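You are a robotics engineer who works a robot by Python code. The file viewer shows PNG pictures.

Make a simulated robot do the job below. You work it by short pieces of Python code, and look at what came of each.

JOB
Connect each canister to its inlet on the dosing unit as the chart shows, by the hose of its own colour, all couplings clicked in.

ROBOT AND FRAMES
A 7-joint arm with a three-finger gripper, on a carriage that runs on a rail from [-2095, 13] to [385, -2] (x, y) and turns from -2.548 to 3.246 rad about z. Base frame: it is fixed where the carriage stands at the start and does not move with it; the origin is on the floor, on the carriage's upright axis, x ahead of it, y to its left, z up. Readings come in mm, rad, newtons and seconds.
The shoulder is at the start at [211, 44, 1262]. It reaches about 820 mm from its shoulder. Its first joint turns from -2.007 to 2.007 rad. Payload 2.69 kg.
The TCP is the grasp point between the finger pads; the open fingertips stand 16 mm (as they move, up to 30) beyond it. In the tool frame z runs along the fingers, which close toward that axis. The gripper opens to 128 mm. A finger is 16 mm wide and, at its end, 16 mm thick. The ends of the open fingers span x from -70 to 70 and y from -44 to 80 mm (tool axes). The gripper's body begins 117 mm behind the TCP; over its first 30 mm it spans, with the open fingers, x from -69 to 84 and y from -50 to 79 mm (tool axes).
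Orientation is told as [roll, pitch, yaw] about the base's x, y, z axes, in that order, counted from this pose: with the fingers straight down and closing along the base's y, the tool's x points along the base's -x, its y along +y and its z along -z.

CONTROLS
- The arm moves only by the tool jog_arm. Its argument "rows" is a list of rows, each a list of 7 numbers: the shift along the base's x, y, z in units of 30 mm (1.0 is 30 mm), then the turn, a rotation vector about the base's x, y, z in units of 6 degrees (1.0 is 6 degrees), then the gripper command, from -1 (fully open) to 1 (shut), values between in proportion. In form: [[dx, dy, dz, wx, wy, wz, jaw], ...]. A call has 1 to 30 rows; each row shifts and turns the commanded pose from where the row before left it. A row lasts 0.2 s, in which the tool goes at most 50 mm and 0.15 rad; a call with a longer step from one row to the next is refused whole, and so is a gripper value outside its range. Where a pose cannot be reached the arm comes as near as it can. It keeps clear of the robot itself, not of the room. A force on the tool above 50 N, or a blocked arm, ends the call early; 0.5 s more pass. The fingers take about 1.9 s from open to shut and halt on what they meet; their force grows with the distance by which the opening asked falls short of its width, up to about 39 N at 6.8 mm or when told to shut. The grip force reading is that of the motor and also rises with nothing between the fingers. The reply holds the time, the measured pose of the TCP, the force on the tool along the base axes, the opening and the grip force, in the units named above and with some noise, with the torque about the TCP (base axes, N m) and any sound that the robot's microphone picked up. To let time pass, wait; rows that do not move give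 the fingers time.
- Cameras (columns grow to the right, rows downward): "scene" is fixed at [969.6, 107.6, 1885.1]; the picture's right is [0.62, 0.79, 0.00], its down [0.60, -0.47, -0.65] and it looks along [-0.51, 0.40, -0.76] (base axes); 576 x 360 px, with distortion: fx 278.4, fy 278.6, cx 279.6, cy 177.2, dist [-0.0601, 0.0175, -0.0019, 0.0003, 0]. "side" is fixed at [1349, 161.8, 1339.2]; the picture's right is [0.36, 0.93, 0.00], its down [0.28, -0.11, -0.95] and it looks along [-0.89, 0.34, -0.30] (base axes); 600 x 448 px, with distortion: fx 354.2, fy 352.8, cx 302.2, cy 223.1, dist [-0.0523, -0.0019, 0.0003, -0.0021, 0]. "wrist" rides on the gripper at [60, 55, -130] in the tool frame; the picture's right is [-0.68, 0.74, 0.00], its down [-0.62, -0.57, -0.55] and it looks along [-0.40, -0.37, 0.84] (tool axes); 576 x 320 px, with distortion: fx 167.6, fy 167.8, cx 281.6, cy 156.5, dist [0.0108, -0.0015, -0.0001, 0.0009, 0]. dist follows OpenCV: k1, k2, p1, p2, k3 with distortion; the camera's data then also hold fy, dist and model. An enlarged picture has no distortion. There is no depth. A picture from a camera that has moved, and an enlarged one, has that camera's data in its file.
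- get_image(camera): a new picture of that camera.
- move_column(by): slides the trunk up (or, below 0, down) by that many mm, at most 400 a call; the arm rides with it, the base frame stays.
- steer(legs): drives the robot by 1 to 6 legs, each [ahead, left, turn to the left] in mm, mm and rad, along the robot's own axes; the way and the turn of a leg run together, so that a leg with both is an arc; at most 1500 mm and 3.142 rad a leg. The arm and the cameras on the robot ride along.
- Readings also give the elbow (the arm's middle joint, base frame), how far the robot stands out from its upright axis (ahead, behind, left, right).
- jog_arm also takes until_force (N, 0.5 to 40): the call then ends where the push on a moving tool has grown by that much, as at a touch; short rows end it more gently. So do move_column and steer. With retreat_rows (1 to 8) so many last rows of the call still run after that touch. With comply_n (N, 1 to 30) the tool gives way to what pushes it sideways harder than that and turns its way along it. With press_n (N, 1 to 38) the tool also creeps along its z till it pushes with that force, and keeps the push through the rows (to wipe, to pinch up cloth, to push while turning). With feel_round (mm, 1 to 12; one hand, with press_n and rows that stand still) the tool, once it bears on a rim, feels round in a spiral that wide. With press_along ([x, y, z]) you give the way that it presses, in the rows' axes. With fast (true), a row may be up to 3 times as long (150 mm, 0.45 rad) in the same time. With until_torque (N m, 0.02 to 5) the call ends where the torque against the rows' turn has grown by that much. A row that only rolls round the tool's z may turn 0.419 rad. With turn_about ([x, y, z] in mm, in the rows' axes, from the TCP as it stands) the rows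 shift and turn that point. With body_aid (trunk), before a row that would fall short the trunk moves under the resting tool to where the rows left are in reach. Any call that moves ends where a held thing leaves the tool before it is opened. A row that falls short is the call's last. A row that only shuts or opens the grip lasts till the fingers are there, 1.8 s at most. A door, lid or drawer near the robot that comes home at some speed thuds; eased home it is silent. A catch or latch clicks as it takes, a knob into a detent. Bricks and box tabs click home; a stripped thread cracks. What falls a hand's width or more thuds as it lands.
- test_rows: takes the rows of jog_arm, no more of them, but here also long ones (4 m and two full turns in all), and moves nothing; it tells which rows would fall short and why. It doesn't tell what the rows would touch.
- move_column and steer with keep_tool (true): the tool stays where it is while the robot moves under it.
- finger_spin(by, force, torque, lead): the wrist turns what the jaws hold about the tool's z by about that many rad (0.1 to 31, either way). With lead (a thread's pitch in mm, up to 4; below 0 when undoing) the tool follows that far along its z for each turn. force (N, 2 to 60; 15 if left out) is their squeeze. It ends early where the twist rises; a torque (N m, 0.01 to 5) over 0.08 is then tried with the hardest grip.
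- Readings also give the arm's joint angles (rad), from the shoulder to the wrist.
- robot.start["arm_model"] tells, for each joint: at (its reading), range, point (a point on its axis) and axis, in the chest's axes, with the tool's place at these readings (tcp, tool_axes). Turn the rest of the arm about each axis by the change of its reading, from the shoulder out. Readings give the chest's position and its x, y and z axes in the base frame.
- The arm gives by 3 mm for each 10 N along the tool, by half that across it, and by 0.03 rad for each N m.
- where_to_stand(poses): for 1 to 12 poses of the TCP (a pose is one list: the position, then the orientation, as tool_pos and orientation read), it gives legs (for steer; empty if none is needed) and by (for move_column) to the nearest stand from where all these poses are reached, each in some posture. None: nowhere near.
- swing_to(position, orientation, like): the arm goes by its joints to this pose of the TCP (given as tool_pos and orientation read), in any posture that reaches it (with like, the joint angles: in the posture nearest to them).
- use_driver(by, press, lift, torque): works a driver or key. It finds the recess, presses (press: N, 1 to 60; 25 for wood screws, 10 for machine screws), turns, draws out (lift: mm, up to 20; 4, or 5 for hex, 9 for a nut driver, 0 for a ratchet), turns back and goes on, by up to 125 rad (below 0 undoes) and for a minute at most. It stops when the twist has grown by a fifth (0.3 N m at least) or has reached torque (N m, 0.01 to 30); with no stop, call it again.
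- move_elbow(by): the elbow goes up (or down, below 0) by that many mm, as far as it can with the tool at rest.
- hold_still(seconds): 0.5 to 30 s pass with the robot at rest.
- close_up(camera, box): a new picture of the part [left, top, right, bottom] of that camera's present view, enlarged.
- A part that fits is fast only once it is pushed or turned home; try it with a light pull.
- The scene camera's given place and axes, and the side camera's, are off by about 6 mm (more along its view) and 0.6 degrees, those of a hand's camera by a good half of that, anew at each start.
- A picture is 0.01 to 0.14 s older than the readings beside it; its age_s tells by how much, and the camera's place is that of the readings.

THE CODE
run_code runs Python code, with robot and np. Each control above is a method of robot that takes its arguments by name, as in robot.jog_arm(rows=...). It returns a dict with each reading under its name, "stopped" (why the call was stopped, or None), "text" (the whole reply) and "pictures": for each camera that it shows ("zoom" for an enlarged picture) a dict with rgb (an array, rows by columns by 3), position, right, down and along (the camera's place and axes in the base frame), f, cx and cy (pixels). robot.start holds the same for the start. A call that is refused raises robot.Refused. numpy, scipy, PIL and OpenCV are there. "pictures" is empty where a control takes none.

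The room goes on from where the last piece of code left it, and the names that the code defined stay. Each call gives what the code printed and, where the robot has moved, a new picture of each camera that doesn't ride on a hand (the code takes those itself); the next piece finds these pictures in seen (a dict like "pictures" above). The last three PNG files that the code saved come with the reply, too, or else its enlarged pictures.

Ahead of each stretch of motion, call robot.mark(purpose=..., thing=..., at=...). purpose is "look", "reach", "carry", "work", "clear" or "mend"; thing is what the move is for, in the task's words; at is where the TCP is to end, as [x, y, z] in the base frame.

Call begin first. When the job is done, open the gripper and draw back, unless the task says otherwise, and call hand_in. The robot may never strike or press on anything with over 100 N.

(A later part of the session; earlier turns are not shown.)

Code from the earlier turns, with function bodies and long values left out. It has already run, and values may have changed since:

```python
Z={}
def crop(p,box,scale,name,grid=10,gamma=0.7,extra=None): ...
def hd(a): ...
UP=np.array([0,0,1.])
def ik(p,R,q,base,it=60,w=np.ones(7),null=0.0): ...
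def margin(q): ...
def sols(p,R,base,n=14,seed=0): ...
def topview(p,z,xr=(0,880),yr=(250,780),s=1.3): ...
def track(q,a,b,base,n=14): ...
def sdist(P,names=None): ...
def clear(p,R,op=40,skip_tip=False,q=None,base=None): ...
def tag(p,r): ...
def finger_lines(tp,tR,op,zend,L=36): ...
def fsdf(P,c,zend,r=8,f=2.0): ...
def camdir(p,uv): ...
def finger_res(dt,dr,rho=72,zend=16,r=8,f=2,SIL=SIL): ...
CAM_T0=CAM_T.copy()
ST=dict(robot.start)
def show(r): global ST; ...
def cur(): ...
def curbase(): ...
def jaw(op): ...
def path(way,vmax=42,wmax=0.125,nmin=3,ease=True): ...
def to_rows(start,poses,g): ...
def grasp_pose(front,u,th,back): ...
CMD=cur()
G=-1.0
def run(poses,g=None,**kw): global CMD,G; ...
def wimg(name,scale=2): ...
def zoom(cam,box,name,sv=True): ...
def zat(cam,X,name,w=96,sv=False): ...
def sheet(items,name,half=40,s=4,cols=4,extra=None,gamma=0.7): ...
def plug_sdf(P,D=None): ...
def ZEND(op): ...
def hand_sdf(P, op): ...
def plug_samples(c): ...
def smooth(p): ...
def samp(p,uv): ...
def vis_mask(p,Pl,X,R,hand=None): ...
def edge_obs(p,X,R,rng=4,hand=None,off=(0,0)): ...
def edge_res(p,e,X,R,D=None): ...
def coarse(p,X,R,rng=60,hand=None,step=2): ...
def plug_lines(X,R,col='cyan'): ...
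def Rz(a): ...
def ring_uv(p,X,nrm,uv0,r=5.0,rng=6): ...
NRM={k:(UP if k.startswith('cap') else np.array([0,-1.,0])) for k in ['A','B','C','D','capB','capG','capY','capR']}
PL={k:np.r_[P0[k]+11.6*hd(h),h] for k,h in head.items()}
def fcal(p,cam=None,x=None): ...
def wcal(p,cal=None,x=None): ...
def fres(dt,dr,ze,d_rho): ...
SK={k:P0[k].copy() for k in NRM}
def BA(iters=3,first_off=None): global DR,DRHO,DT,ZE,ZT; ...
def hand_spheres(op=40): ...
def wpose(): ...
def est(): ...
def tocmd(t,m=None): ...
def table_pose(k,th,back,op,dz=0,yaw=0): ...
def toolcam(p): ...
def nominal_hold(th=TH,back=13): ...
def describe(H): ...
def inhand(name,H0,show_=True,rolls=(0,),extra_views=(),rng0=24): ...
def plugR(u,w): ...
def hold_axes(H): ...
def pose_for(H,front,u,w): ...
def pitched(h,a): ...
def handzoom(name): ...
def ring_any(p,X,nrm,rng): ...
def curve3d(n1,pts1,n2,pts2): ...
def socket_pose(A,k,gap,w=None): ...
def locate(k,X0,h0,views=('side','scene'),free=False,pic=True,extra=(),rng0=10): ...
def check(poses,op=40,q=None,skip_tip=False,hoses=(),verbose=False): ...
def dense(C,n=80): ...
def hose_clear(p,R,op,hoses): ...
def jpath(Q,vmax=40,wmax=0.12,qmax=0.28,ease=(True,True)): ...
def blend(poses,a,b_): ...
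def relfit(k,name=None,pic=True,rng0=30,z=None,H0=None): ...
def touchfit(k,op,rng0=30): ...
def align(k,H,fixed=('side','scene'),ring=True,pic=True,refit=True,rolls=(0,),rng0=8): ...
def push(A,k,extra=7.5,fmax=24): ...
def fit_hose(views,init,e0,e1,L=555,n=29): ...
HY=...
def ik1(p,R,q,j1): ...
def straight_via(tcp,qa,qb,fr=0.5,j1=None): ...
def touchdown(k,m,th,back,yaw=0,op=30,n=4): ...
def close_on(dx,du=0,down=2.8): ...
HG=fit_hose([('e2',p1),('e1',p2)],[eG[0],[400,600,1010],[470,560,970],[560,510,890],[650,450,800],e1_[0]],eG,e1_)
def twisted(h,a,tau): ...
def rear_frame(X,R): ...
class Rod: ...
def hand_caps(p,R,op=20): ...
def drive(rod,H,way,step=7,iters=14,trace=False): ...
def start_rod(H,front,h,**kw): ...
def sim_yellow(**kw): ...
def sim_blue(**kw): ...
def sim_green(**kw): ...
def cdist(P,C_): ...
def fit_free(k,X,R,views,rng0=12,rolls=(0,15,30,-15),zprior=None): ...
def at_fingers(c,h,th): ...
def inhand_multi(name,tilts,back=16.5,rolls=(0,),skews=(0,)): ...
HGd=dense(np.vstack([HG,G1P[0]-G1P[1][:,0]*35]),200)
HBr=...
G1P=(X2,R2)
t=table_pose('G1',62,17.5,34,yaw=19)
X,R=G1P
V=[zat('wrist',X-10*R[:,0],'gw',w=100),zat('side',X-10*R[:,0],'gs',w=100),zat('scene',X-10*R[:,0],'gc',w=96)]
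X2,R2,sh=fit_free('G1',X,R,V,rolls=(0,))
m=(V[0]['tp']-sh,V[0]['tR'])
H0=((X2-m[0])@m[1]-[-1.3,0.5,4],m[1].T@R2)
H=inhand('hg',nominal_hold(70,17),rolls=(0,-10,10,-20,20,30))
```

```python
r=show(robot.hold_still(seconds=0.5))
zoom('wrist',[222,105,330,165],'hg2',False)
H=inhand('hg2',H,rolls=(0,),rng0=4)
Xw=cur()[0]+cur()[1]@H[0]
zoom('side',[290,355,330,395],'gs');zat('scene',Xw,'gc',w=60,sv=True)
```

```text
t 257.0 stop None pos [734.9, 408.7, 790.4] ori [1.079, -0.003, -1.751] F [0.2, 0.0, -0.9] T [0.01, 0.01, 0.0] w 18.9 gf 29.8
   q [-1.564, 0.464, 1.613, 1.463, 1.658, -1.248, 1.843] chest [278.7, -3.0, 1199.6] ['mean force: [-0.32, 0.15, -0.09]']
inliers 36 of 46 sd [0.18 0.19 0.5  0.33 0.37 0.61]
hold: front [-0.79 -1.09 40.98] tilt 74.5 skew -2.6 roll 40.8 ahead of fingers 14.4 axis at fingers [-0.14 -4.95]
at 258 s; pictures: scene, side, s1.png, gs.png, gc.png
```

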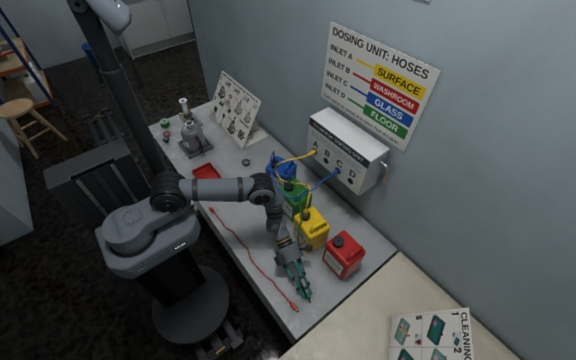

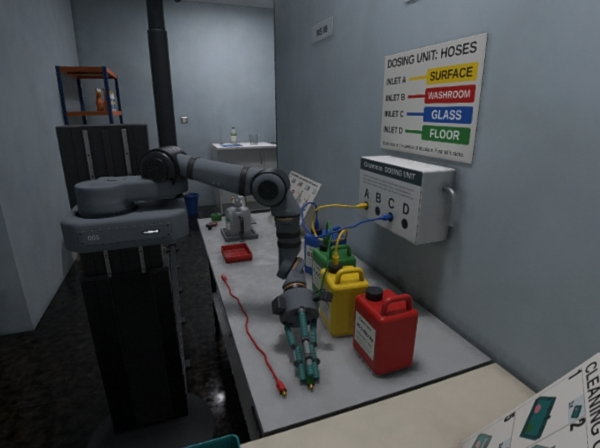

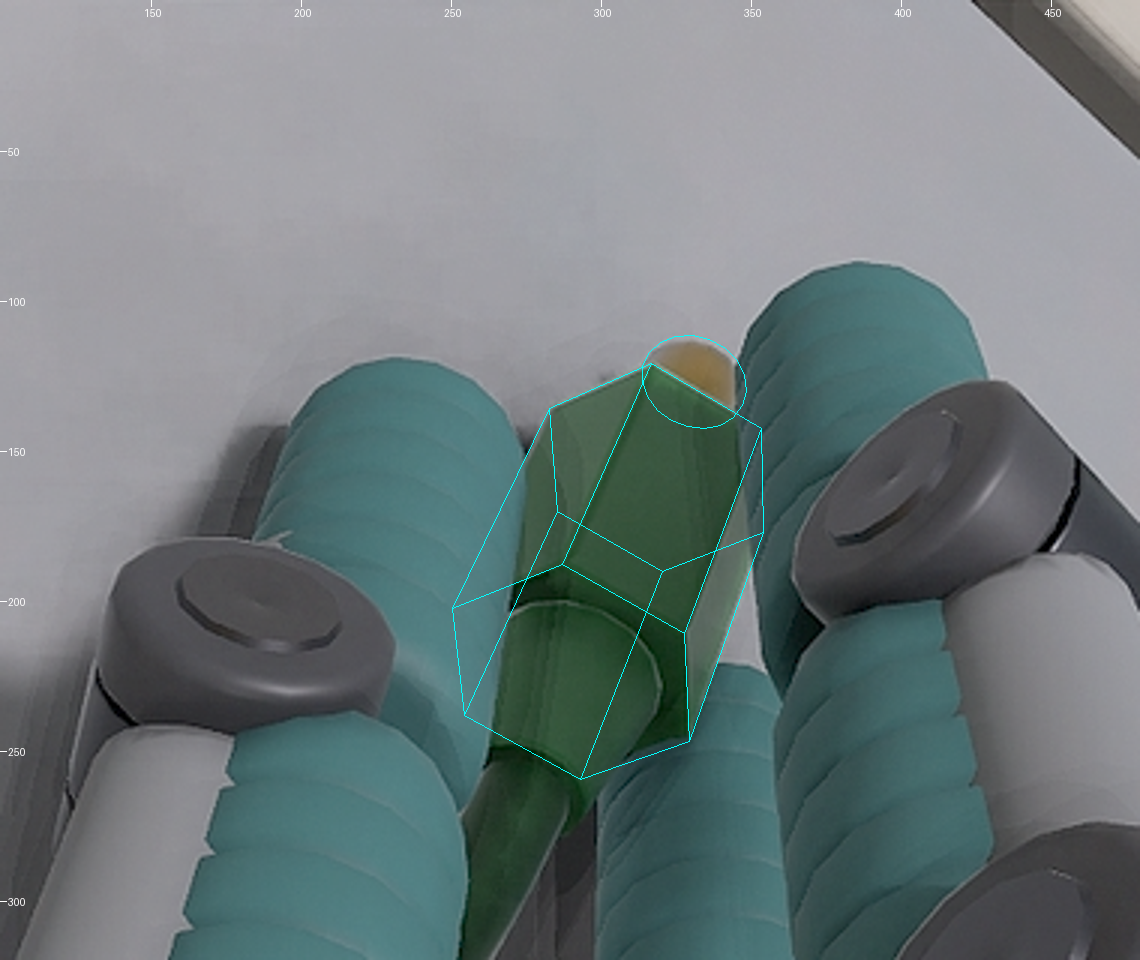

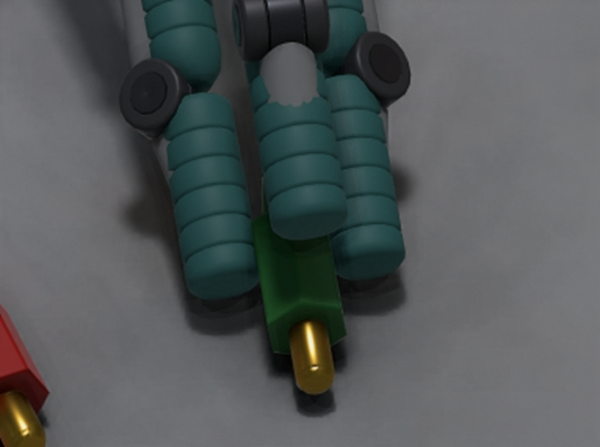

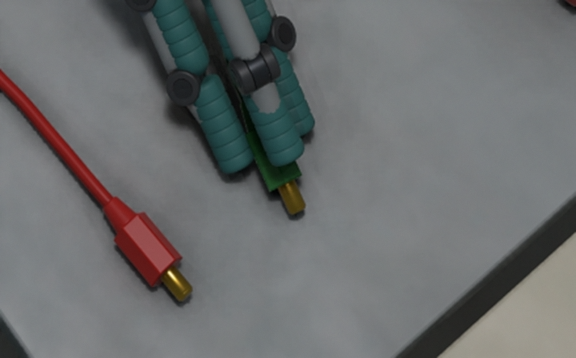

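```python
zoom('side',[290,185,430,290],'s1',False);zoom('scene',[262,135,372,235],'s3',False)
a=crop(Z['s1'],(0,0,Z['s1']['rgb'].shape[1],Z['s1']['rgb'].shape[0]),2,'h1',grid=50,extra=[(HG,'white'),(HY,'white'),(HBr,'cyan')])
a=crop(Z['s3'],(0,0,Z['s3']['rgb'].shape[1],Z['s3']['rgb'].shape[0]),2,'h2',grid=50,extra=[(HG,'white'),(HY,'white'),(HBr,'cyan')])
print(np.round(HY[::2]))
```

```text
[[ 371.  721. 1044.]
 [ 361.  682. 1047.]
 [ 341.  648. 1048.]
 [ 317.  618. 1040.]
 [ 300.  598. 1012.]
 [ 305.  592.  974.]
 [ 329.  595.  944.]
 [ 363.  612.  936.]
 [ 396.  630.  946.]
 [ 429.  641.  965.]
 [ 458.  639.  991.]
 [ 485.  623. 1016.]
 [ 513.  599. 1026.]
 [ 533.  573. 1007.]
 [ 540.  565.  970.]]
at 260 s; pictures: h1.png, h2.png
```

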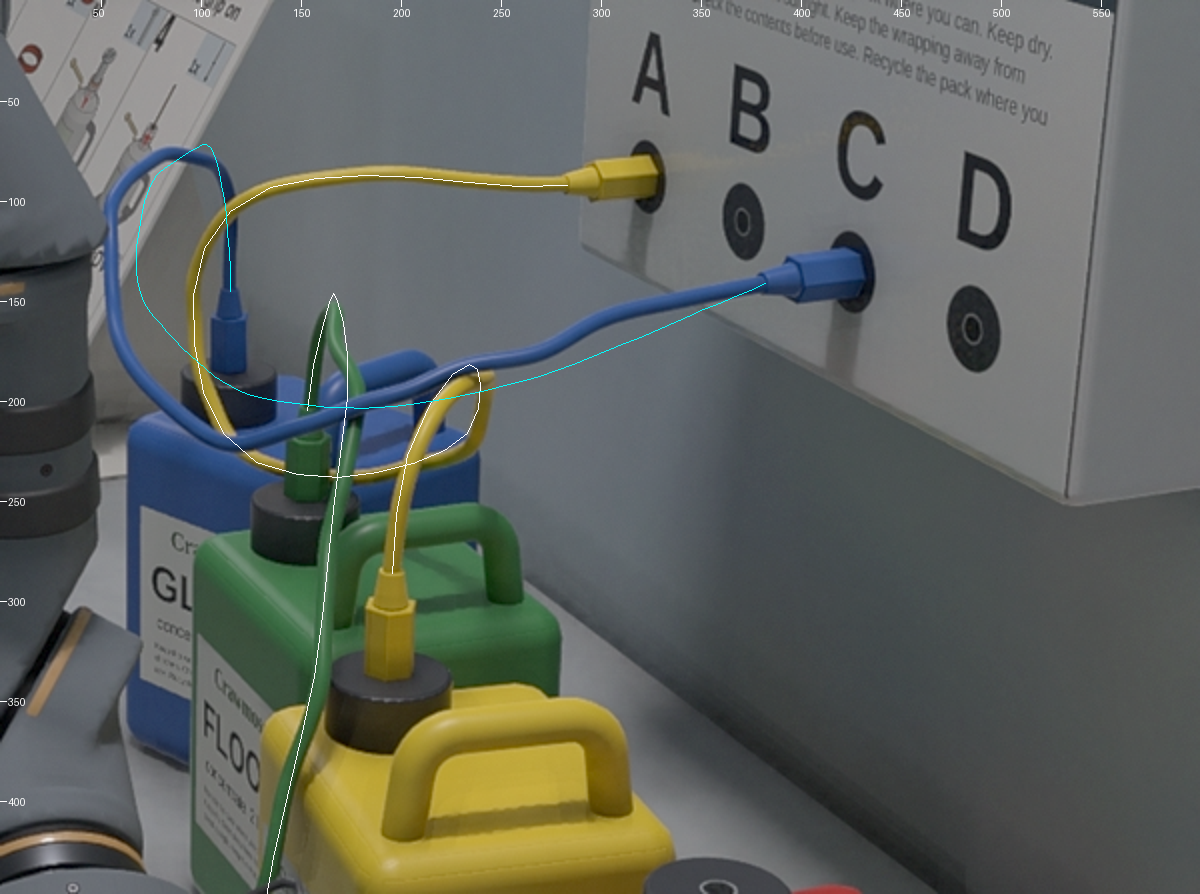

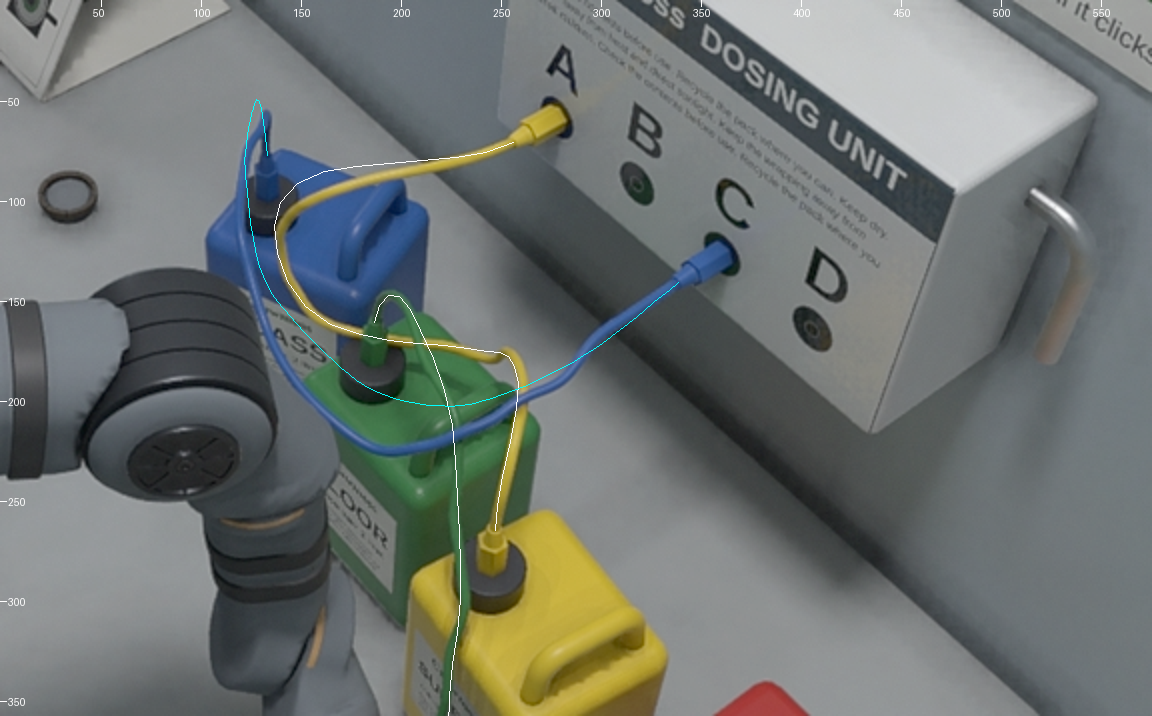

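```python
uv1=[(115,140),(116,100),(102,81),(85,77),(59,95),(56,135),(62,175),(85,202),(117,221),(150,210),(200,196),(235,183),(270,176),(305,158),(350,148),(380,141)]
uv2=[(132,75),(132,57),(125,75),(121,100),(126,145),(137,180),(160,207),(192,225),(230,215),(260,200),(285,187),(302,165),(340,140)]
HB=fit_hose([('s1',uv1),('s3',uv2)],HBr,(SK['C']+NRM['C']*35,NRM['C']),(np.array([229.2,639.8,970]),UP),L=545)
print(np.round(HB[::2]))
m=est();Xn=m[0]+m[1]@H[0];Rn=m[1]@hold_axes(H);print(Xn,np.degrees(np.arctan2(Rn[1,0],Rn[0,0])),np.degrees(np.arcsin(Rn[2,0])))
off=CMD[0]-m[0]
def wp(front,h,a,tau=0): 
    t=pose_for(H,front,*twisted(h,a,tau));return (t[0],t[1])
tD=pose_for(H,SK['D']+NRM['D']*29,-NRM['D'],UP)
way=[CMD,(CMD[0]+[-6,-4,45],CMD[1]),wp([742,412,935],-4,14),wp([700,490,1065],35,12),wp([615,630,1085],78,6),pose_for(H,SK['D']+NRM['D']*60+UP*12,*pitched(89.6,2)),tD]
ps=path(way)
q=check(ps,19,hoses=[HB,HY])
cap=np.array([382,607,1000]);print([int(np.linalg.norm(p+R@(H[0]-35*H[1][:,0])-cap)) for p,R in ps])
print([clear(p,R,19)[0] for p,R in ps])
print(robot.test_rows(rows=to_rows(CMD,ps,G)[:30])['text'])
```

```text
cost 28.4
[[ 511.  720. 1044.]
 [ 511.  681. 1041.]
 [ 515.  643. 1034.]
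 [ 512.  605. 1026.]
 [ 501.  570. 1014.]
 [ 480.  540.  999.]
 [ 446.  525. 1000.]
 [ 408.  522. 1010.]
 [ 373.  530. 1025.]
 [ 340.  543. 1040.]
 [ 309.  564. 1049.]
 [ 281.  591. 1047.]
 [ 256.  618. 1035.]
 [ 237.  637. 1008.]
 [ 229.  640.  970.]]
[772.66 405.07 768.61] -12.931251755827748 -12.65751763330134
n 21 clear (15, 'cY', 'cam') ikerr 12.6 margin 0.00 [-1.36  0.48  0.92  1.96 -0.44 -1.3   2.13] hose [41, 28, 24, 42, 75, 113, 134, 141, 143, 140, 132, 127, 121, 105, 97, 88, 77, 64, 43, 38, 30]
[455, 441, 421, 402, 385, 370, 360, 352, 344, 336, 326, 313, 299, 284, 269, 255, 243, 227, 212, 216, 219]
[(15, 'cY', 'cam'), (23, 'cY', 'cam'), (34, 'hY', 'cam'), (53, 'hY', 'body'), (76, 'hY', 'link'), (94, 'hY', 'kn'), (103, 'hY', 'kn'), (111, 'hY', 'kn'), (119, 'hY', 'kn'), (126, 'hY', 'kn'), (125, 'hY', 'tip'), (122, 'hY', 'tip'), (121, 'hY', 'tip'), (119, 'capY', 'kn'), (115, 'capY', 'kn'), (113, 'capY', 'kn'), (111, 'capY', 'kn'), (102, 'capY', 'kn'), (74, 'unit', 'tip'), (48, 'unit', 'tip'), (36, 'unit', 'tip')]
every row is in reach
at 263 s; pictures: scene, side
```

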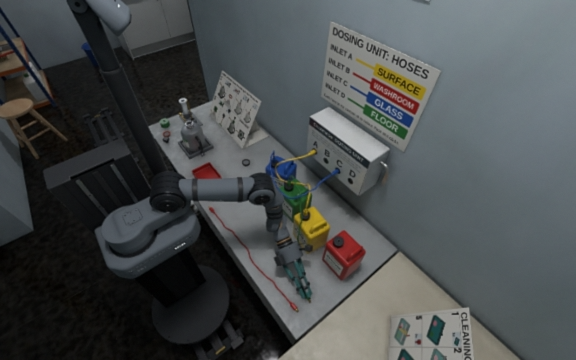

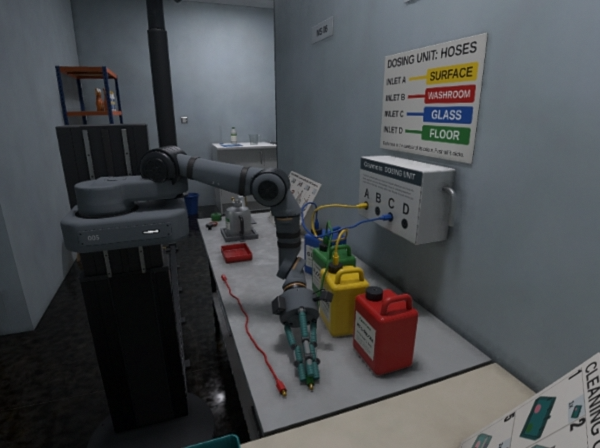

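```python
way=[CMD,(CMD[0]+[-5,-4,45],CMD[1]),wp([752,420,930],-5,14),wp([735,530,1050],30,14),wp([640,650,1080],72,8),pose_for(H,SK['D']+NRM['D']*52+UP*10+[6,0,0],*pitched(87,2)),tD]
ps=path(way)
q=check(ps,19,hoses=[HB,HY])
print([int(np.linalg.norm(p+R@(H[0]-35*H[1][:,0])-cap)) for p,R in ps])
cl=[clear(p,R,19)[0][0] for p,R in ps];print(cl)
tr=robot.test_rows(rows=to_rows(CMD,ps,G)[:30])['text'];print(tr)
if tr.startswith('every') and min(cl)>12:
    robot.mark(purpose='carry',thing='green hose coupling to inlet D',at=[float(v) for v in socket_pose(dict(H=H,m=CMD,S=SK['D']),'D',0,UP)[0]])
    r=run(ps,until_force=None) if False else run(ps)
    A_=align('D',H,rolls=(0,-10,10))
```

```text
n 20 clear (15, 'cY', 'cam') ikerr 0.0 margin 0.18 [-1.14  0.17  0.9   2.01 -0.32 -1.32  2.09] hose [41, 28, 24, 40, 73, 106, 119, 124, 127, 127, 123, 117, 108, 98, 94, 90, 78, 54, 39, 30]
[456, 442, 422, 403, 387, 373, 363, 355, 348, 341, 333, 321, 308, 292, 277, 262, 244, 223, 218, 219]
[15, 24, 35, 49, 69, 85, 97, 102, 108, 114, 116, 122, 122, 120, 119, 109, 91, 70, 48, 36]
every row is in reach
t 269.4 stop None pos [581.1, 684.7, 1057.6] ori [1.302, 0.0, 0.036] F [0.1, 0.6, -0.1] T [0.02, -0.02, 0.04] w 18.4 gf 29.0
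   q [-1.101, 0.11, 0.899, 2.023, -0.293, -1.328, 2.086] chest [278.7, -3.1, 1199.6] ["joints allow a turn about the tool's z of: [0.873, -5.411]"]
   off cmd [-0.31 -1.3   1.66] [ 1.9   0.07 -2.42]
inliers 29 of 43 sd [0.18 0.2  0.53 0.34 0.41 0.65]
hold: front [-0.75 -0.69 41.14] tilt 73.3 skew -2.4 roll 40.1 ahead of fingers 14.7 axis at fingers [-0.14 -4.91]
wrist ring off [0.2 2. ] 4.8 2.92
hold: front [-0.78 -0.74 41.27] tilt 73.3 skew -2.3 roll 39.8 ahead of fingers 14.8 axis at fingers [-0.2 -5. ]
tool [ 582.33  683.46 1055.26] vs read [ 1.94 -2.71 -1.35] socket shift [ 0.09 -0.12 -0.18] | tip-socket [  0.63 -19.04   0.07] front-socket [  0.61 -31.04  -0.2 ] axis [  0.2 100.    2.2] n 39 [58, 35] | top finger behind front 4.8
at 271 s; pictures: scene, side, al.png
```

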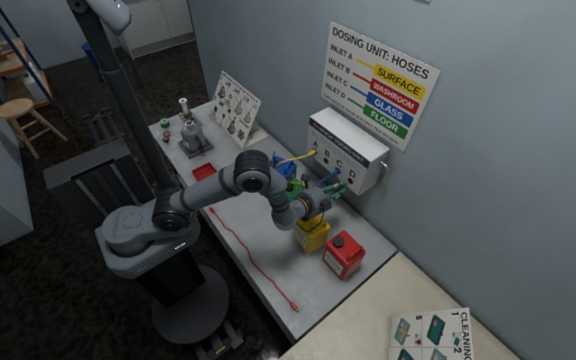

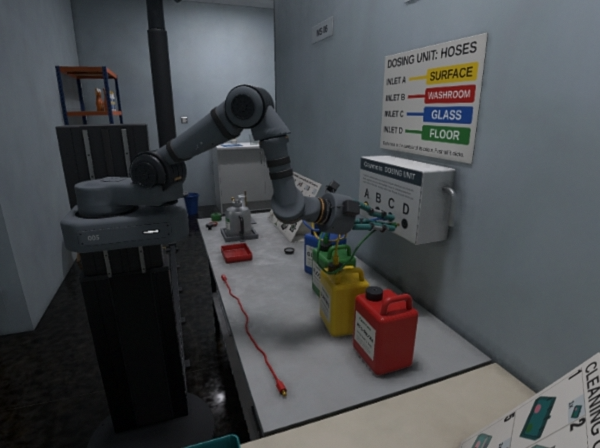

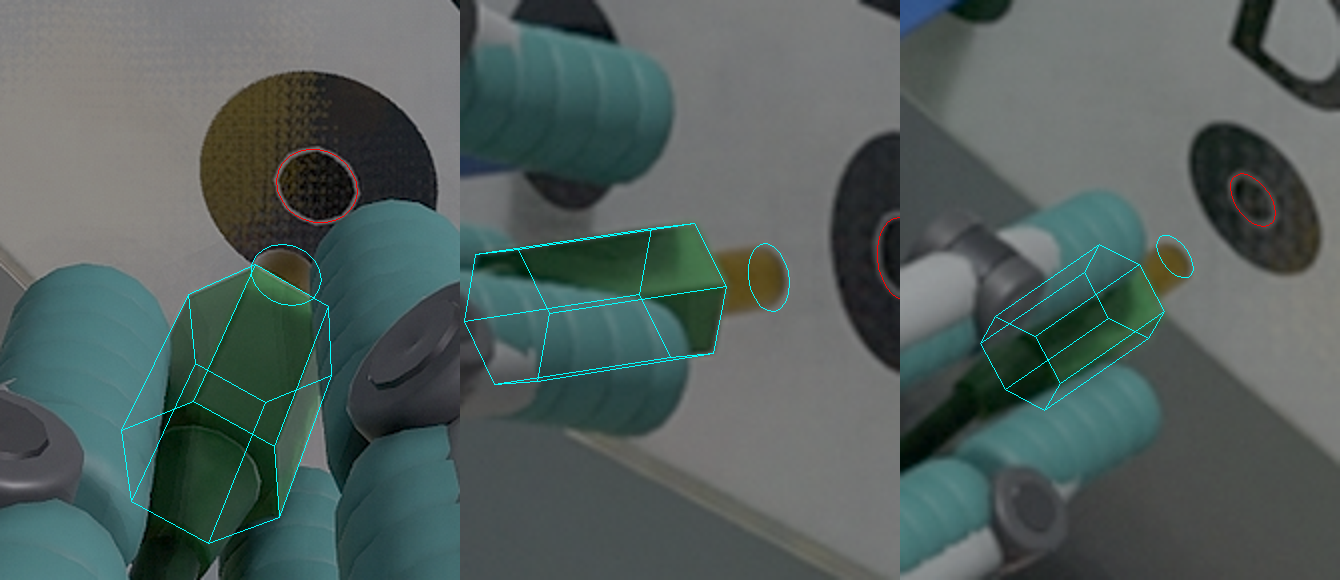

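```python
t=socket_pose(A_,'D',14.5)
r=run(path([CMD,t],vmax=7,nmin=3))
zoom('side',[290,185,430,290],'s1',True)
A_=align('D',A_['H'])
```

```text
t 274.0 stop None pos [579.9, 703.0, 1056.5] ori [1.282, 0.006, 0.037] F [0.9, -0.3, -0.5] T [-0.01, -0.03, 0.02] w 18.4 gf 30.2
   q [-1.107, 0.086, 0.902, 1.951, -0.323, -1.234, 2.101] chest [278.7, -3.0, 1199.6] ["joints allow a turn about the tool's z of: [0.873, -5.236]"]
   off cmd [-0.61  0.2  -0.52] [3.99 5.14 3.42]
inliers 36 of 46 sd [0.16 0.17 0.48 0.3  0.32 0.6 ]
hold: front [-0.6  -0.78 41.29] tilt 73.4 skew -2.0 roll 40.5 ahead of fingers 14.8 axis at fingers [-0.1  -5.02]
wrist ring off [-0.4 -1.4] 4.5 1.46
hold: front [-0.65 -0.66 41.29] tilt 73.0 skew -2.0 roll 40.1 ahead of fingers 14.9 axis at fingers [-0.14 -5.  ]
tool [ 581.79  699.84 1056.21] vs read [ 3.08 -3.64 -0.37] socket shift [ 0.03 -0.01 -0.  ] | tip-socket [-0.04 -2.94  0.05] front-socket [ -0.01 -14.94  -0.06] axis [ -0.2 100.    0.9] n 40 [56, 36] | top finger behind front 4.7
at 275 s; pictures: scene, side, s1.png, al.png
```

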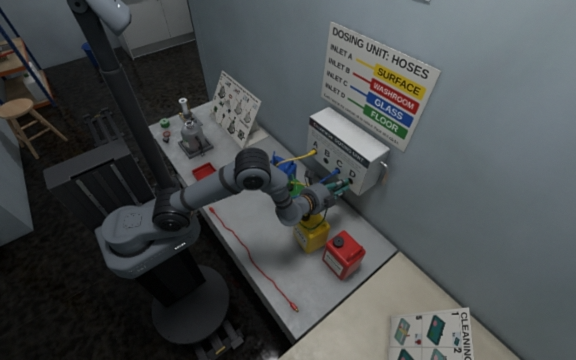

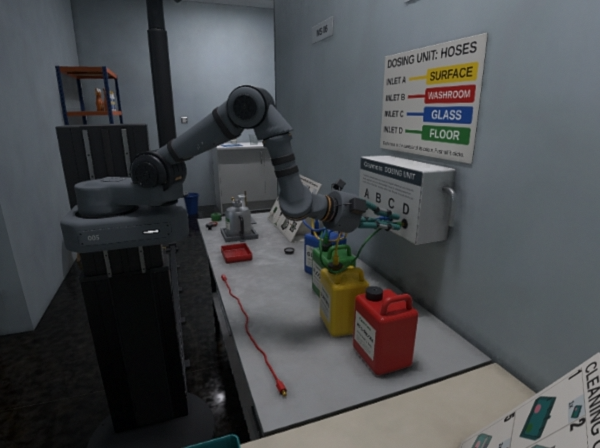

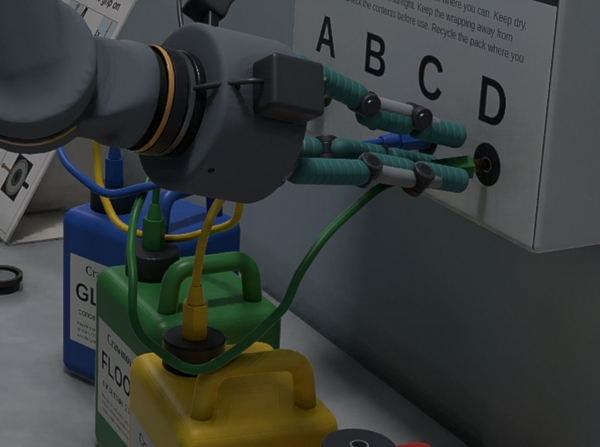

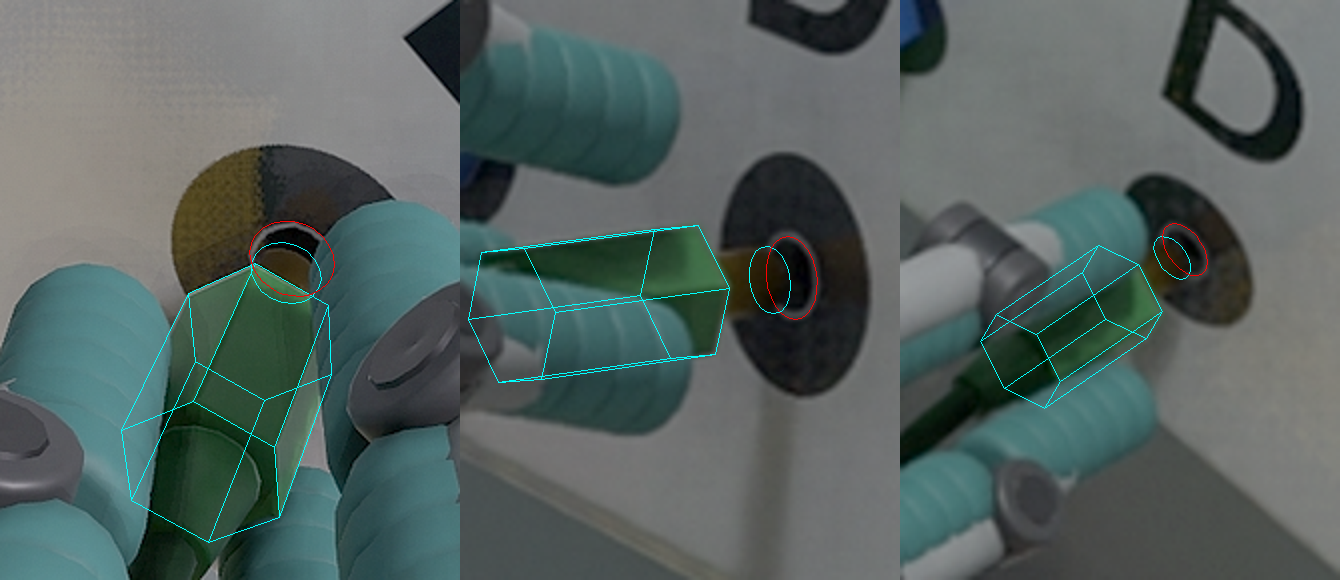

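```python
DT=socket_pose(A_,'D',0)
robot.mark(purpose='work',thing='green hose coupling into inlet D',at=[float(v) for v in DT[0]])
r=push(A_,'D')
if 'snap' in r['text']:
    c=CMD
    r=run([(c[0]+NRM['D']*d,c[1]) for d in (4,7.5,9.5,10.8)])
zat('side',SK['D'],'cD',w=70,sv=True)
zoom('wrist',[222,97,330,157],'wD',True)
```

```text
t 276.5 stop None pos [579.7, 707.9, 1057.4] ori [1.27, 0.004, 0.027] F [0.9, -1.7, -0.3] T [0.02, -0.02, -0.02] w 18.4 gf 29.4
   q [-1.115, 0.079, 0.899, 1.932, -0.321, -1.19, 2.096] chest [278.8, -3.5, 1199.6] ["joints allow a turn about the tool's z of: [0.873, -5.236]"]
   off cmd [-0.45 -3.55 -0.03] [1.04 2.67 1.92]
t 278.5 stop None pos [581.2, 717.0, 1056.6] ori [1.265, 0.005, 0.029] F [-0.6, -11.3, 1.3] T [-0.16, 0.03, 0.07] w 18.4 gf 29.5
   q [-1.115, 0.066, 0.915, 1.878, -0.342, -1.14, 2.11] chest [279.3, -4.0, 1199.3] ["joints allow a turn about the tool's z of: [0.873, -5.411]", 'heard: snap']
   off cmd [ 0.96 -8.35 -0.83] [-3.99  3.54  3.93]
t 279.5 stop None pos [581.0, 716.7, 1056.4] ori [1.273, 0.005, 0.025] F [2.6, 8.3, -1.3] T [0.1, 0.0, -0.08] w 18.4 gf 28.6
   q [-1.114, 0.068, 0.909, 1.901, -0.321, -1.173, 2.1] chest [278.8, -1.1, 1200.2] ["joints allow a turn about the tool's z of: [0.873, -5.236]"]
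   off cmd [ 0.83  2.15 -1.03] [ 4.01  3.75 -0.09]
Traceback (most recent call last):
  File "code108", line 8, in <module>
    zoom('wrist',[222,97,330,157],'wD',True)
    ~~~~^^^^^^^^^^^^^^^^^^^^^^^^^^^^^^^^^^^^
  File "code21", line 23, in zoom
    if cam=='wrist': wcal(p);p['op']=ST['gripper_width']
                     ~~~~^^^
  File "code24", line 13, in wcal
    p['tp'],p['tR']=tp,tR;p['position']=tp+tR@(CAM_T0+dt);p['right'],p['down'],p['along']=R.T
                                               ~~~~~~^~~
ValueError: setting an array element with a sequence. The requested array has an inhomogeneous shape after 2 dimensions. The detected shape was (2, 3) + inhomogeneous part.
at 280 s; pictures: scene, side, cD.png
```

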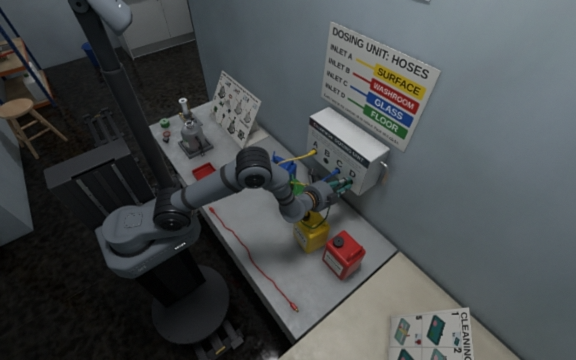

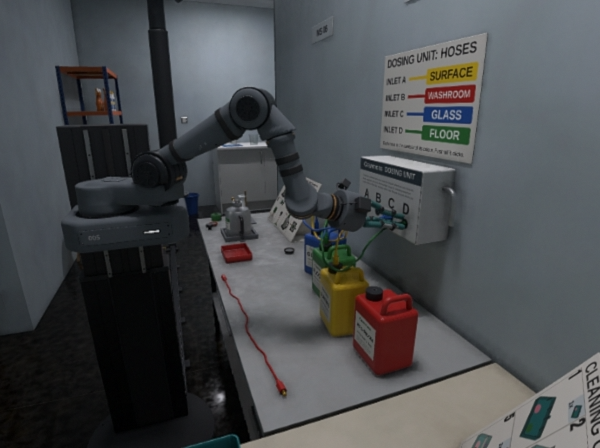

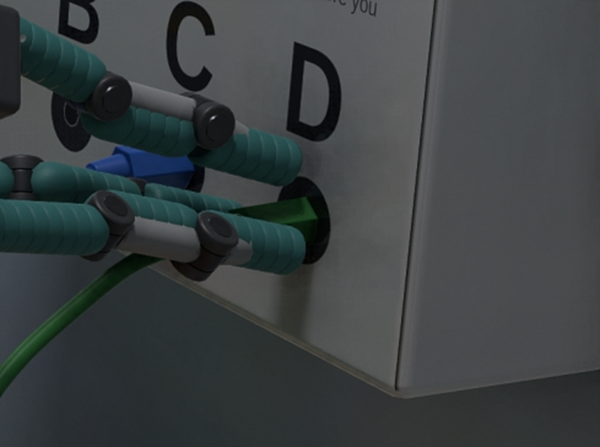

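```python
p=Z['hg2'];DT=(p['position']-p['tp'])@p['tR']-CAM_T0
zoom('wrist',[222,97,330,157],'wD',True)
b=curbase();Hc=nominal_hold(67,14)
for h in (0,-20,-40,-60,-90,-130,180,150):
    t=pose_for(Hc,SK['capR']+UP*10,*pitched(h,90))
    print('capR h',h,clear(*t,20,True)[:2])
    for q in sols(*t,b,n=16): 
        if abs(q[1])<1.2: print('      ',q.round(2),margin(q).min().round(2))
for k,hh in (('R1',0),('R2',0)):
    t=table_pose(k,67,14,30);print(k,clear(*t,30,True)[:2])
    for q in sols(*t,b,n=16):
        if abs(q[1])<1.2: print('      ',q.round(2),margin(q).min().round(2))
print(ST['joint angles'])
```

```text
capR h 0 [(86, 'hR', 'link'), (118, 'cR', 'link')]
capR h -20 [(86, 'hR', 'link'), (118, 'cR', 'link')]
capR h -40 [(88, 'hR', 'link'), (118, 'cR', 'link')]
capR h -60 [(96, 'hR', 'link'), (122, 'cR', 'link')]
       [-0.7  -0.17  1.04  1.01 -2.37 -1.17  0.44] 0.49
       [-1.06  0.3   1.06  0.97  0.11  1.24  2.82] 0.18
capR h -90 [(110, 'hR', 'link'), (119, 'hY', 'link')]
       [-0.13 -0.99  1.04  1.02  0.03  0.86 -2.41] 0.6
       [-0.92  0.03  0.83  1.48 -2.5  -0.66  0.69] 0.37
capR h -130 [(93, 'hY', 'link'), (110, 'capY', 'link')]
       [-0.35 -0.92  0.92  1.29 -0.45  0.67 -1.15] 1.23
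capR h 180 [(86, 'hY', 'link'), (88, 'capY', 'link')]
       [-0.8  -0.5   1.07  0.96 -0.79  1.24 -0.4 ] 0.92
capR h 150 [(52, 'unit', 'wr'), (88, 'capY', 'cam')]
R1 [(30, 'table', 'body'), (100, 'cY', 'cam')]
       [-0.43 -1.17  1.69  1.7  -2.1   1.41 -1.71] 0.76
       [-1.34  0.31  1.74  1.9   1.43 -1.77  2.53] 0.47
R2 [(30, 'table', 'body'), (161, 'cY', 'wr')]
       [-0.97 -0.49  1.74  1.91 -1.12 -1.35  1.39] 0.65
       [-1.41  0.32  1.75  1.93  1.02  1.12 -2.45] 0.54
[-1.114, 0.068, 0.909, 1.901, -0.321, -1.173, 2.1]
at 282 s; pictures: wD.png
```

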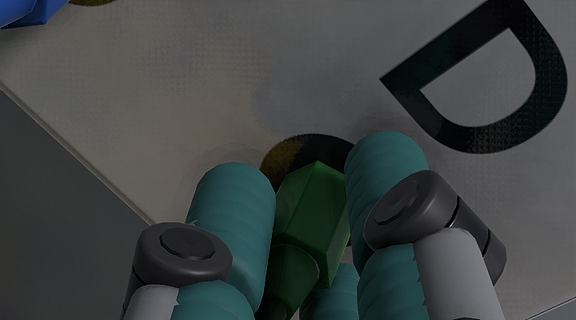

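```python
b=curbase()
for th in (67,71):
  Hc=nominal_hold(th,14)
  for h in (-20,-30,-40,-50,-60,-70):
    out=[]
    for gap in (0,30):
        t=pose_for(Hc,SK['capR']+UP*gap,*pitched(h,90))
        for j1 in (-0.7,-1.0,-1.3,-1.6):
            q,c=ik1(*t,[-1.06,0.3,1.06,0.97,0.11,1.24,2.6],j1)
            if c<1e-6: out.append((gap,q.round(2).tolist()))
    print(th,h)
    for o in out: print('     ',o)
```

```text
67 -20
67 -30
67 -40
67 -50
      (0, [-0.7, -0.17, 1.19, 0.73, 0.03, 1.4, 2.75])
      (0, [-1.0, 0.23, 1.2, 0.71, 0.01, 1.46, 2.65])
      (30, [-0.7, -0.17, 1.15, 0.69, -0.02, 1.49, 2.75])
      (30, [-1.0, 0.23, 1.16, 0.66, -0.04, 1.56, 2.65])
67 -60
      (0, [-0.7, -0.18, 1.06, 1.01, 0.15, 1.14, 2.94])
      (0, [-1.0, 0.22, 1.07, 1.0, 0.13, 1.19, 2.84])
      (0, [-1.3, 0.61, 1.18, 0.76, 0.04, 1.38, 2.76])
      (30, [-0.7, -0.18, 1.01, 0.99, 0.1, 1.22, 2.95])
      (30, [-1.0, 0.22, 1.02, 0.98, 0.09, 1.27, 2.85])
      (30, [-1.3, 0.61, 1.13, 0.72, -0.01, 1.47, 2.76])
67 -70
      (0, [-1.3, 0.59, 1.05, 1.03, 0.16, 1.13, 2.94])
      (0, [-1.6, 0.96, 1.28, 0.53, -0.02, 1.46, 2.89])
      (30, [-1.3, 0.59, 1.0, 1.01, 0.11, 1.21, 2.96])
      (30, [-1.6, 0.96, 1.26, 0.45, -0.08, 1.59, 2.89])
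71 -20
71 -30
71 -40
71 -50
      (0, [-0.7, -0.2, 1.21, 0.66, -0.07, 1.45, 2.82])
      (0, [-1.0, 0.19, 1.2, 0.66, -0.08, 1.49, 2.72])
      (30, [-0.7, -0.2, 1.18, 0.59, -0.13, 1.57, 2.81])
      (30, [-1.0, 0.19, 1.17, 0.6, -0.14, 1.6, 2.71])
71 -60
      (0, [-1.0, 0.18, 1.08, 0.94, 0.02, 1.24, 2.92])
      (0, [-1.3, 0.57, 1.19, 0.69, -0.06, 1.43, 2.82])
      (30, [-1.0, 0.18, 1.04, 0.9, -0.02, 1.33, 2.92])
      (30, [-1.3, 0.57, 1.16, 0.63, -0.11, 1.54, 2.82])
71 -70
at 282 s; pictures: none, as the robot has not moved
```

```python
X,R=locate('R2',PL['R2'][:3],PL['R2'][3],pic=False)
X,R=locate('R1',PL['R1'][:3],PL['R1'][3])
qn=np.array(ST['joint angles']);b=curbase()
tg=table_pose('R1',67,15.5,30)
pre=(tg[0]+UP*18-hd(3)*9,tg[1])
for j1 in (-0.2,-0.5,-0.8,-1.1,-1.4):
    print(j1,ik1(*pre,[-0.43,-1.17,1.69,1.7,-2.1,1.41,-1.71],j1))
Hc=nominal_hold(67,14.5)
for h in (-70,-80,-90,-100):
    t=pose_for(Hc,SK['capR']+UP*15,*pitched(h,90))
    print(h,[ik1(*t,[-0.13,-0.99,1.04,1.02,0.03,0.86,-2.41],j1)[0].round(2).tolist() for j1 in (-0.2,-0.6,-1.0)])
```

```text
R2 [157.1  304.44 765.91] heading -177.4 pitch 0.0 roll 0.1 inl 0.76 [78, 89]
R1 [767.77 336.83 766.02] heading 2.5 pitch 0.1 roll -0.2 inl 0.65 [96, 99]
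-0.2 (array([-0.2 , -1.47,  1.62,  1.63, -1.96,  1.38, -1.85]), np.float64(4.178266922726027e-21))
-0.5 (array([-0.5 , -1.12,  1.63,  1.81, -2.09,  1.4 , -1.65]), np.float64(1.1762888493059766e-21))
-0.8 (array([-0.8 , -0.69,  1.66,  1.93, -2.3 ,  1.5 , -1.54]), np.float64(3.793109074219661e-28))
-1.1 (array([-1.1 , -0.18,  1.68,  1.99, -2.56,  1.66, -1.56]), np.float64(7.218516884385656e-28))
-1.4 (array([-1.4 ,  0.36,  1.68,  1.98, -2.81,  1.78, -1.69]), np.float64(1.4697006356112934e-24))
-70 [[-0.2, -0.84, 1.14, 0.77, 0.05, 1.17, -2.94], [-0.6, -0.36, 0.96, 1.14, 0.13, 0.98, -3.0], [-1.0, 0.12, 0.93, 1.2, 0.08, 0.97, -3.0]]
-80 [[-0.2, -0.87, 1.05, 0.98, 0.08, 0.97, -2.7], [-0.6, -0.36, 0.9, 1.3, 0.23, 0.81, -2.88], [-1.0, 0.16, 0.88, 1.33, 0.23, 0.85, -3.0]]
-90 [[-0.2, -0.91, 0.99, 1.1, 0.06, 0.82, -2.43], [-0.6, -0.4, 0.85, 1.41, 0.23, 0.67, -2.62], [-1.0, 0.14, 0.82, 1.46, 0.3, 0.69, -2.82]]
-100 [[-0.2, -0.95, 0.96, 1.17, -0.03, 0.73, -2.12], [-0.6, -0.45, 0.82, 1.48, 0.15, 0.56, -2.3], [-1.0, 0.1, 0.78, 1.55, 0.27, 0.56, -2.54]]
at 285 s; pictures: lo.png
```

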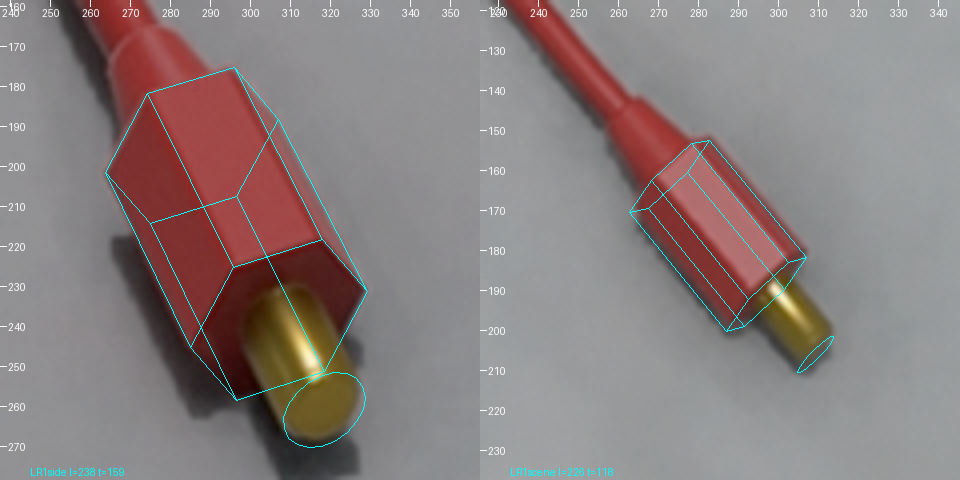

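```python
zoom('side',[290,185,430,290],'s1',False);zoom('scene',[262,155,372,255],'s3',False)
HGr=dense(np.array([[581,720,1044],[581,670,1030],[582,630,985],[582,590,940],[565,545,925],[525,528,945],[490,545,995],[450,578,1025],[405,602,1015],[382,607,970]],float),60)
a=crop(Z['s1'],(0,0,Z['s1']['rgb'].shape[1],Z['s1']['rgb'].shape[0]),2,'h1',grid=50,extra=[(HGr,'white')])
a=crop(Z['s3'],(0,0,Z['s3']['rgb'].shape[1],Z['s3']['rgb'].shape[0]),2,'h2',grid=50,extra=[(HGr,'white')])
ret=(CMD[0]-CMD[1][:,2]*48+UP*12,CMD[1])
qret,e=ik(*ret,qn,b)
qpre,c=ik1(*pre,[-0.8,-0.69,1.66,1.93,-2.3,1.5,-1.54],-0.8)
ab=(pre[0]+UP*70-hd(3)*10,pre[1]);qab,c=ik1(*ab,qpre,-0.8);print(qab)
for via,fr,j1 in (([640,500,1080],0.5,-1.0),([660,450,1000],0.5,-0.95),([620,480,1040],0.45,-1.0),([680,430,960],0.5,-0.9)):
    qv=straight_via(np.array(via,float),qret,qab,fr,j1)
    ps,Q=jpath([qret,qv,qab,qpre],vmax=45,wmax=0.142,qmax=0.3)
    print(via,qv.round(2),len(ps))
    print('   ',[clear(p,R,30,False,q,b)[0][0] for (p,R),q in zip(ps,Q)])
    print('   ',[round(hose_clear(p,R,30,[HGr,dense(HB),dense(HY)])) for p,R in ps])
for (p,R),q in zip(ps,Q): print(p.round(),R[:,2].round(2),R[:,1].round(2),q.round(2))
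```

```text
[-0.8  -0.74  1.43  2.2  -2.26  1.49 -1.49]
[640, 500, 1080] [-1.   -0.04  0.22  2.29 -1.3   0.    0.3 ] 42
    [52, 54, 60, 66, 74, 84, 94, 105, 117, 121, 116, 112, 109, 101, 94, 93, 95, 94, 95, 99, 101, 100, 101, 104, 105, 108, 112, 119, 123, 126, 122, 116, 113, 110, 107, 109, 115, 116, 99, 62, 33, 19]
    [21, 30, 40, 45, 50, 54, 56, 59, 61, 61, 58, 56, 58, 57, 63, 75, 89, 89, 106, 113, 102, 112, 122, 142, 145, 151, 149, 154, 140, 124, 120, 133, 124, 115, 108, 106, 108, 117, 132, 130, 127, 129]
[660, 450, 1000] [-0.95 -0.    0.41  2.29 -1.3   0.    0.3 ] 42
    [53, 58, 66, 76, 87, 90, 80, 69, 61, 56, 54, 45, 40, 38, 38, 50, 66, 79, 91, 100, 107, 114, 121, 127, 133, 139, 142, 140, 134, 129, 125, 123, 121, 117, 116, 117, 122, 113, 98, 62, 33, 19]
    [17, 22, 23, 26, 27, 32, 41, 39, 42, 41, 39, 41, 49, 54, 56, 75, 93, 102, 107, 109, 121, 146, 158, 158, 165, 162, 164, 164, 146, 138, 142, 133, 124, 117, 112, 110, 112, 119, 133, 129, 126, 129]
[620, 480, 1040] [-1.   -0.06  0.28  2.34 -1.2   0.    0.48] 42
    [53, 58, 67, 77, 89, 101, 94, 85, 77, 70, 66, 64, 58, 56, 63, 66, 70, 75, 78, 83, 91, 98, 103, 109, 116, 123, 130, 134, 137, 131, 127, 124, 122, 118, 116, 117, 122, 117, 100, 62, 33, 19]
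    [19, 24, 30, 32, 36, 42, 43, 43, 38, 38, 31, 29, 34, 47, 64, 68, 77, 92, 98, 99, 103, 121, 137, 143, 152, 151, 154, 154, 136, 128, 131, 132, 123, 116, 111, 110, 112, 119, 133, 129, 127, 129]
[680, 430, 960] [-0.9  -0.    0.55  2.24 -1.3   0.    0.3 ] 41
    [54, 61, 71, 78, 67, 59, 49, 40, 28, 18, 16, 11, 14, 35, 53, 72, 87, 101, 109, 116, 123, 131, 138, 140, 136, 133, 131, 129, 127, 124, 122, 120, 116, 115, 116, 117, 110, 97, 63, 33, 19]
    [15, 14, 10, 11, 16, 23, 31, 34, 35, 39, 37, 38, 51, 73, 79, 97, 117, 113, 116, 131, 155, 167, 165, 164, 163, 163, 164, 158, 144, 138, 128, 120, 113, 109, 108, 111, 118, 133, 130, 126, 129]
[ 583.  666. 1084.] [-0.03  0.95 -0.31] [-0.05  0.31  0.95] [-1.07  0.1   0.75  2.13 -0.35 -1.22  2.04]
[ 586.  659. 1083.] [-0.03  0.94 -0.34] [-0.14  0.34  0.93] [-1.06  0.09  0.72  2.14 -0.4  -1.17  1.96]
[ 590.  648. 1080.] [-0.03  0.92 -0.39] [-0.27  0.37  0.89] [-1.05  0.09  0.68  2.15 -0.47 -1.09  1.83]
[ 594.  636. 1073.] [-0.03  0.89 -0.45] [-0.4   0.4   0.83] [-1.03  0.09  0.65  2.16 -0.53 -1.01  1.71]
[ 598.  623. 1064.] [-0.02  0.87 -0.5 ] [-0.51  0.42  0.75] [-1.02  0.09  0.63  2.17 -0.6  -0.93  1.59]
[ 602.  609. 1054.] [-0.02  0.83 -0.56] [-0.61  0.43  0.66] [-1.01  0.08  0.61  2.18 -0.66 -0.85  1.47]
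[ 606.  594. 1043.] [-0.01  0.79 -0.61] [-0.71  0.42  0.56] [-0.99  0.08  0.59  2.19 -0.73 -0.77  1.35]
[ 611.  578. 1031.] [ 0.    0.75 -0.66] [-0.79  0.41  0.46] [-0.98  0.07  0.58  2.2  -0.79 -0.69  1.24]
[ 616.  562. 1019.] [ 0.01  0.7  -0.71] [-0.86  0.37  0.35] [-0.97  0.06  0.57  2.21 -0.85 -0.61  1.13]
[ 622.  545. 1008.] [ 0.03  0.65 -0.76] [-0.91  0.32  0.24] [-0.96  0.06  0.56  2.21 -0.91 -0.53  1.01]
[628. 527. 997.] [ 0.05  0.6  -0.8 ] [-0.96  0.26  0.14] [-0.95  0.05  0.55  2.22 -0.97 -0.45  0.9 ]
[636. 510. 987.] [ 0.07  0.54 -0.84] [-0.98  0.19  0.04] [-0.94  0.04  0.55  2.22 -1.03 -0.37  0.8 ]
[643. 492. 979.] [ 0.09  0.49 -0.87] [-0.99  0.1  -0.05] [-0.93  0.03  0.55  2.23 -1.09 -0.29  0.69]
[652. 475. 971.] [ 0.12  0.43 -0.89] [-0.99  0.   -0.13] [-0.92  0.02  0.55  2.23 -1.14 -0.21  0.58]
[662. 458. 966.] [ 0.16  0.37 -0.92] [-0.97 -0.1  -0.21] [-0.91  0.01  0.55  2.23 -1.2  -0.13  0.48]
[672. 441. 962.] [ 0.19  0.32 -0.93] [-0.94 -0.21 -0.26] [-0.9   0.    0.55  2.24 -1.26 -0.06  0.37]
[683. 426. 959.] [ 0.23  0.26 -0.94] [-0.9  -0.31 -0.31] [-0.9  -0.01  0.55  2.24 -1.31  0.02  0.27]
[692. 411. 956.] [ 0.27  0.21 -0.94] [-0.84 -0.42 -0.33] [-0.89 -0.02  0.55  2.24 -1.37  0.1   0.17]
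[698. 399. 951.] [ 0.3   0.15 -0.94] [-0.78 -0.53 -0.33] [-0.88 -0.05  0.57  2.24 -1.42  0.18  0.07]
[703. 387. 947.] [ 0.33  0.1  -0.94] [-0.71 -0.63 -0.32] [-0.88 -0.07  0.59  2.23 -1.47  0.25 -0.02]
[708. 377. 943.] [ 0.37  0.05 -0.93] [-0.63 -0.73 -0.28] [-0.87 -0.1   0.61  2.23 -1.51  0.33 -0.11]
[712. 367. 939.] [ 0.4   0.   -0.92] [-0.54 -0.81 -0.24] [-0.87 -0.14  0.64  2.23 -1.56  0.4  -0.2 ]
[716. 359. 936.] [ 0.44 -0.04 -0.9 ] [-0.45 -0.88 -0.18] [-0.86 -0.17  0.66  2.23 -1.61  0.47 -0.29]
[719. 353. 933.] [ 0.48 -0.08 -0.88] [-0.35 -0.93 -0.11] [-0.86 -0.2   0.69  2.23 -1.65  0.55 -0.37]
[722. 347. 931.] [ 0.52 -0.11 -0.85] [-0.25 -0.97 -0.03] [-0.85 -0.24  0.73  2.23 -1.7   0.62 -0.46]
[725. 343. 929.] [ 0.56 -0.13 -0.82] [-0.16 -0.99  0.05] [-0.85 -0.28  0.76  2.23 -1.74  0.69 -0.54]
[728. 340. 928.] [ 0.6  -0.15 -0.79] [-0.06 -0.99  0.14] [-0.84 -0.31  0.8   2.23 -1.79  0.76 -0.62]
[730. 339. 927.] [ 0.64 -0.16 -0.75] [ 0.03 -0.97  0.24] [-0.84 -0.35  0.83  2.23 -1.83  0.83 -0.7 ]
[732. 338. 926.] [ 0.68 -0.17 -0.71] [ 0.12 -0.94  0.33] [-0.83 -0.39  0.87  2.23 -1.87  0.9  -0.78]
[733. 339. 925.] [ 0.72 -0.16 -0.68] [ 0.19 -0.89  0.42] [-0.83 -0.43  0.92  2.23 -1.91  0.97 -0.86]
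[733. 341. 924.] [ 0.76 -0.15 -0.63] [ 0.26 -0.82  0.51] [-0.83 -0.47  0.96  2.23 -1.96  1.04 -0.94]
[733. 343. 923.] [ 0.79 -0.14 -0.59] [ 0.32 -0.74  0.6 ] [-0.82 -0.51  1.01  2.22 -2.    1.11 -1.02]
[731. 346. 921.] [ 0.83 -0.12 -0.55] [ 0.36 -0.64  0.68] [-0.82 -0.55  1.06  2.22 -2.04  1.17 -1.1 ]
[729. 349. 918.] [ 0.85 -0.09 -0.51] [ 0.39 -0.54  0.75] [-0.81 -0.59  1.11  2.22 -2.09  1.24 -1.18]
[726. 351. 914.] [ 0.88 -0.05 -0.47] [ 0.41 -0.42  0.81] [-0.81 -0.63  1.17  2.22 -2.13  1.31 -1.26]
[722. 353. 908.] [ 0.9  -0.02 -0.44] [ 0.41 -0.3   0.86] [-0.81 -0.67  1.23  2.21 -2.17  1.37 -1.33]
[718. 351. 899.] [ 0.91  0.02 -0.41] [ 0.41 -0.17  0.9 ] [-0.8  -0.71  1.3   2.21 -2.21  1.43 -1.41]
[713. 342. 884.] [ 0.92  0.04 -0.39] [ 0.39 -0.04  0.92] [-0.8  -0.74  1.38  2.2  -2.25  1.48 -1.47]
[713. 327. 849.] [ 0.92  0.04 -0.39] [0.39 0.07 0.92] [-0.8  -0.73  1.52  2.14 -2.28  1.49 -1.52]
[718. 334. 819.] [ 0.92  0.05 -0.39] [0.39 0.04 0.92] [-0.8  -0.71  1.61  2.   -2.29  1.5  -1.53]
[722. 335. 805.] [ 0.92  0.04 -0.39] [0.39 0.02 0.92] [-0.8  -0.69  1.66  1.93 -2.3   1.5  -1.54]
at 287 s; pictures: h1.png, h2.png
```

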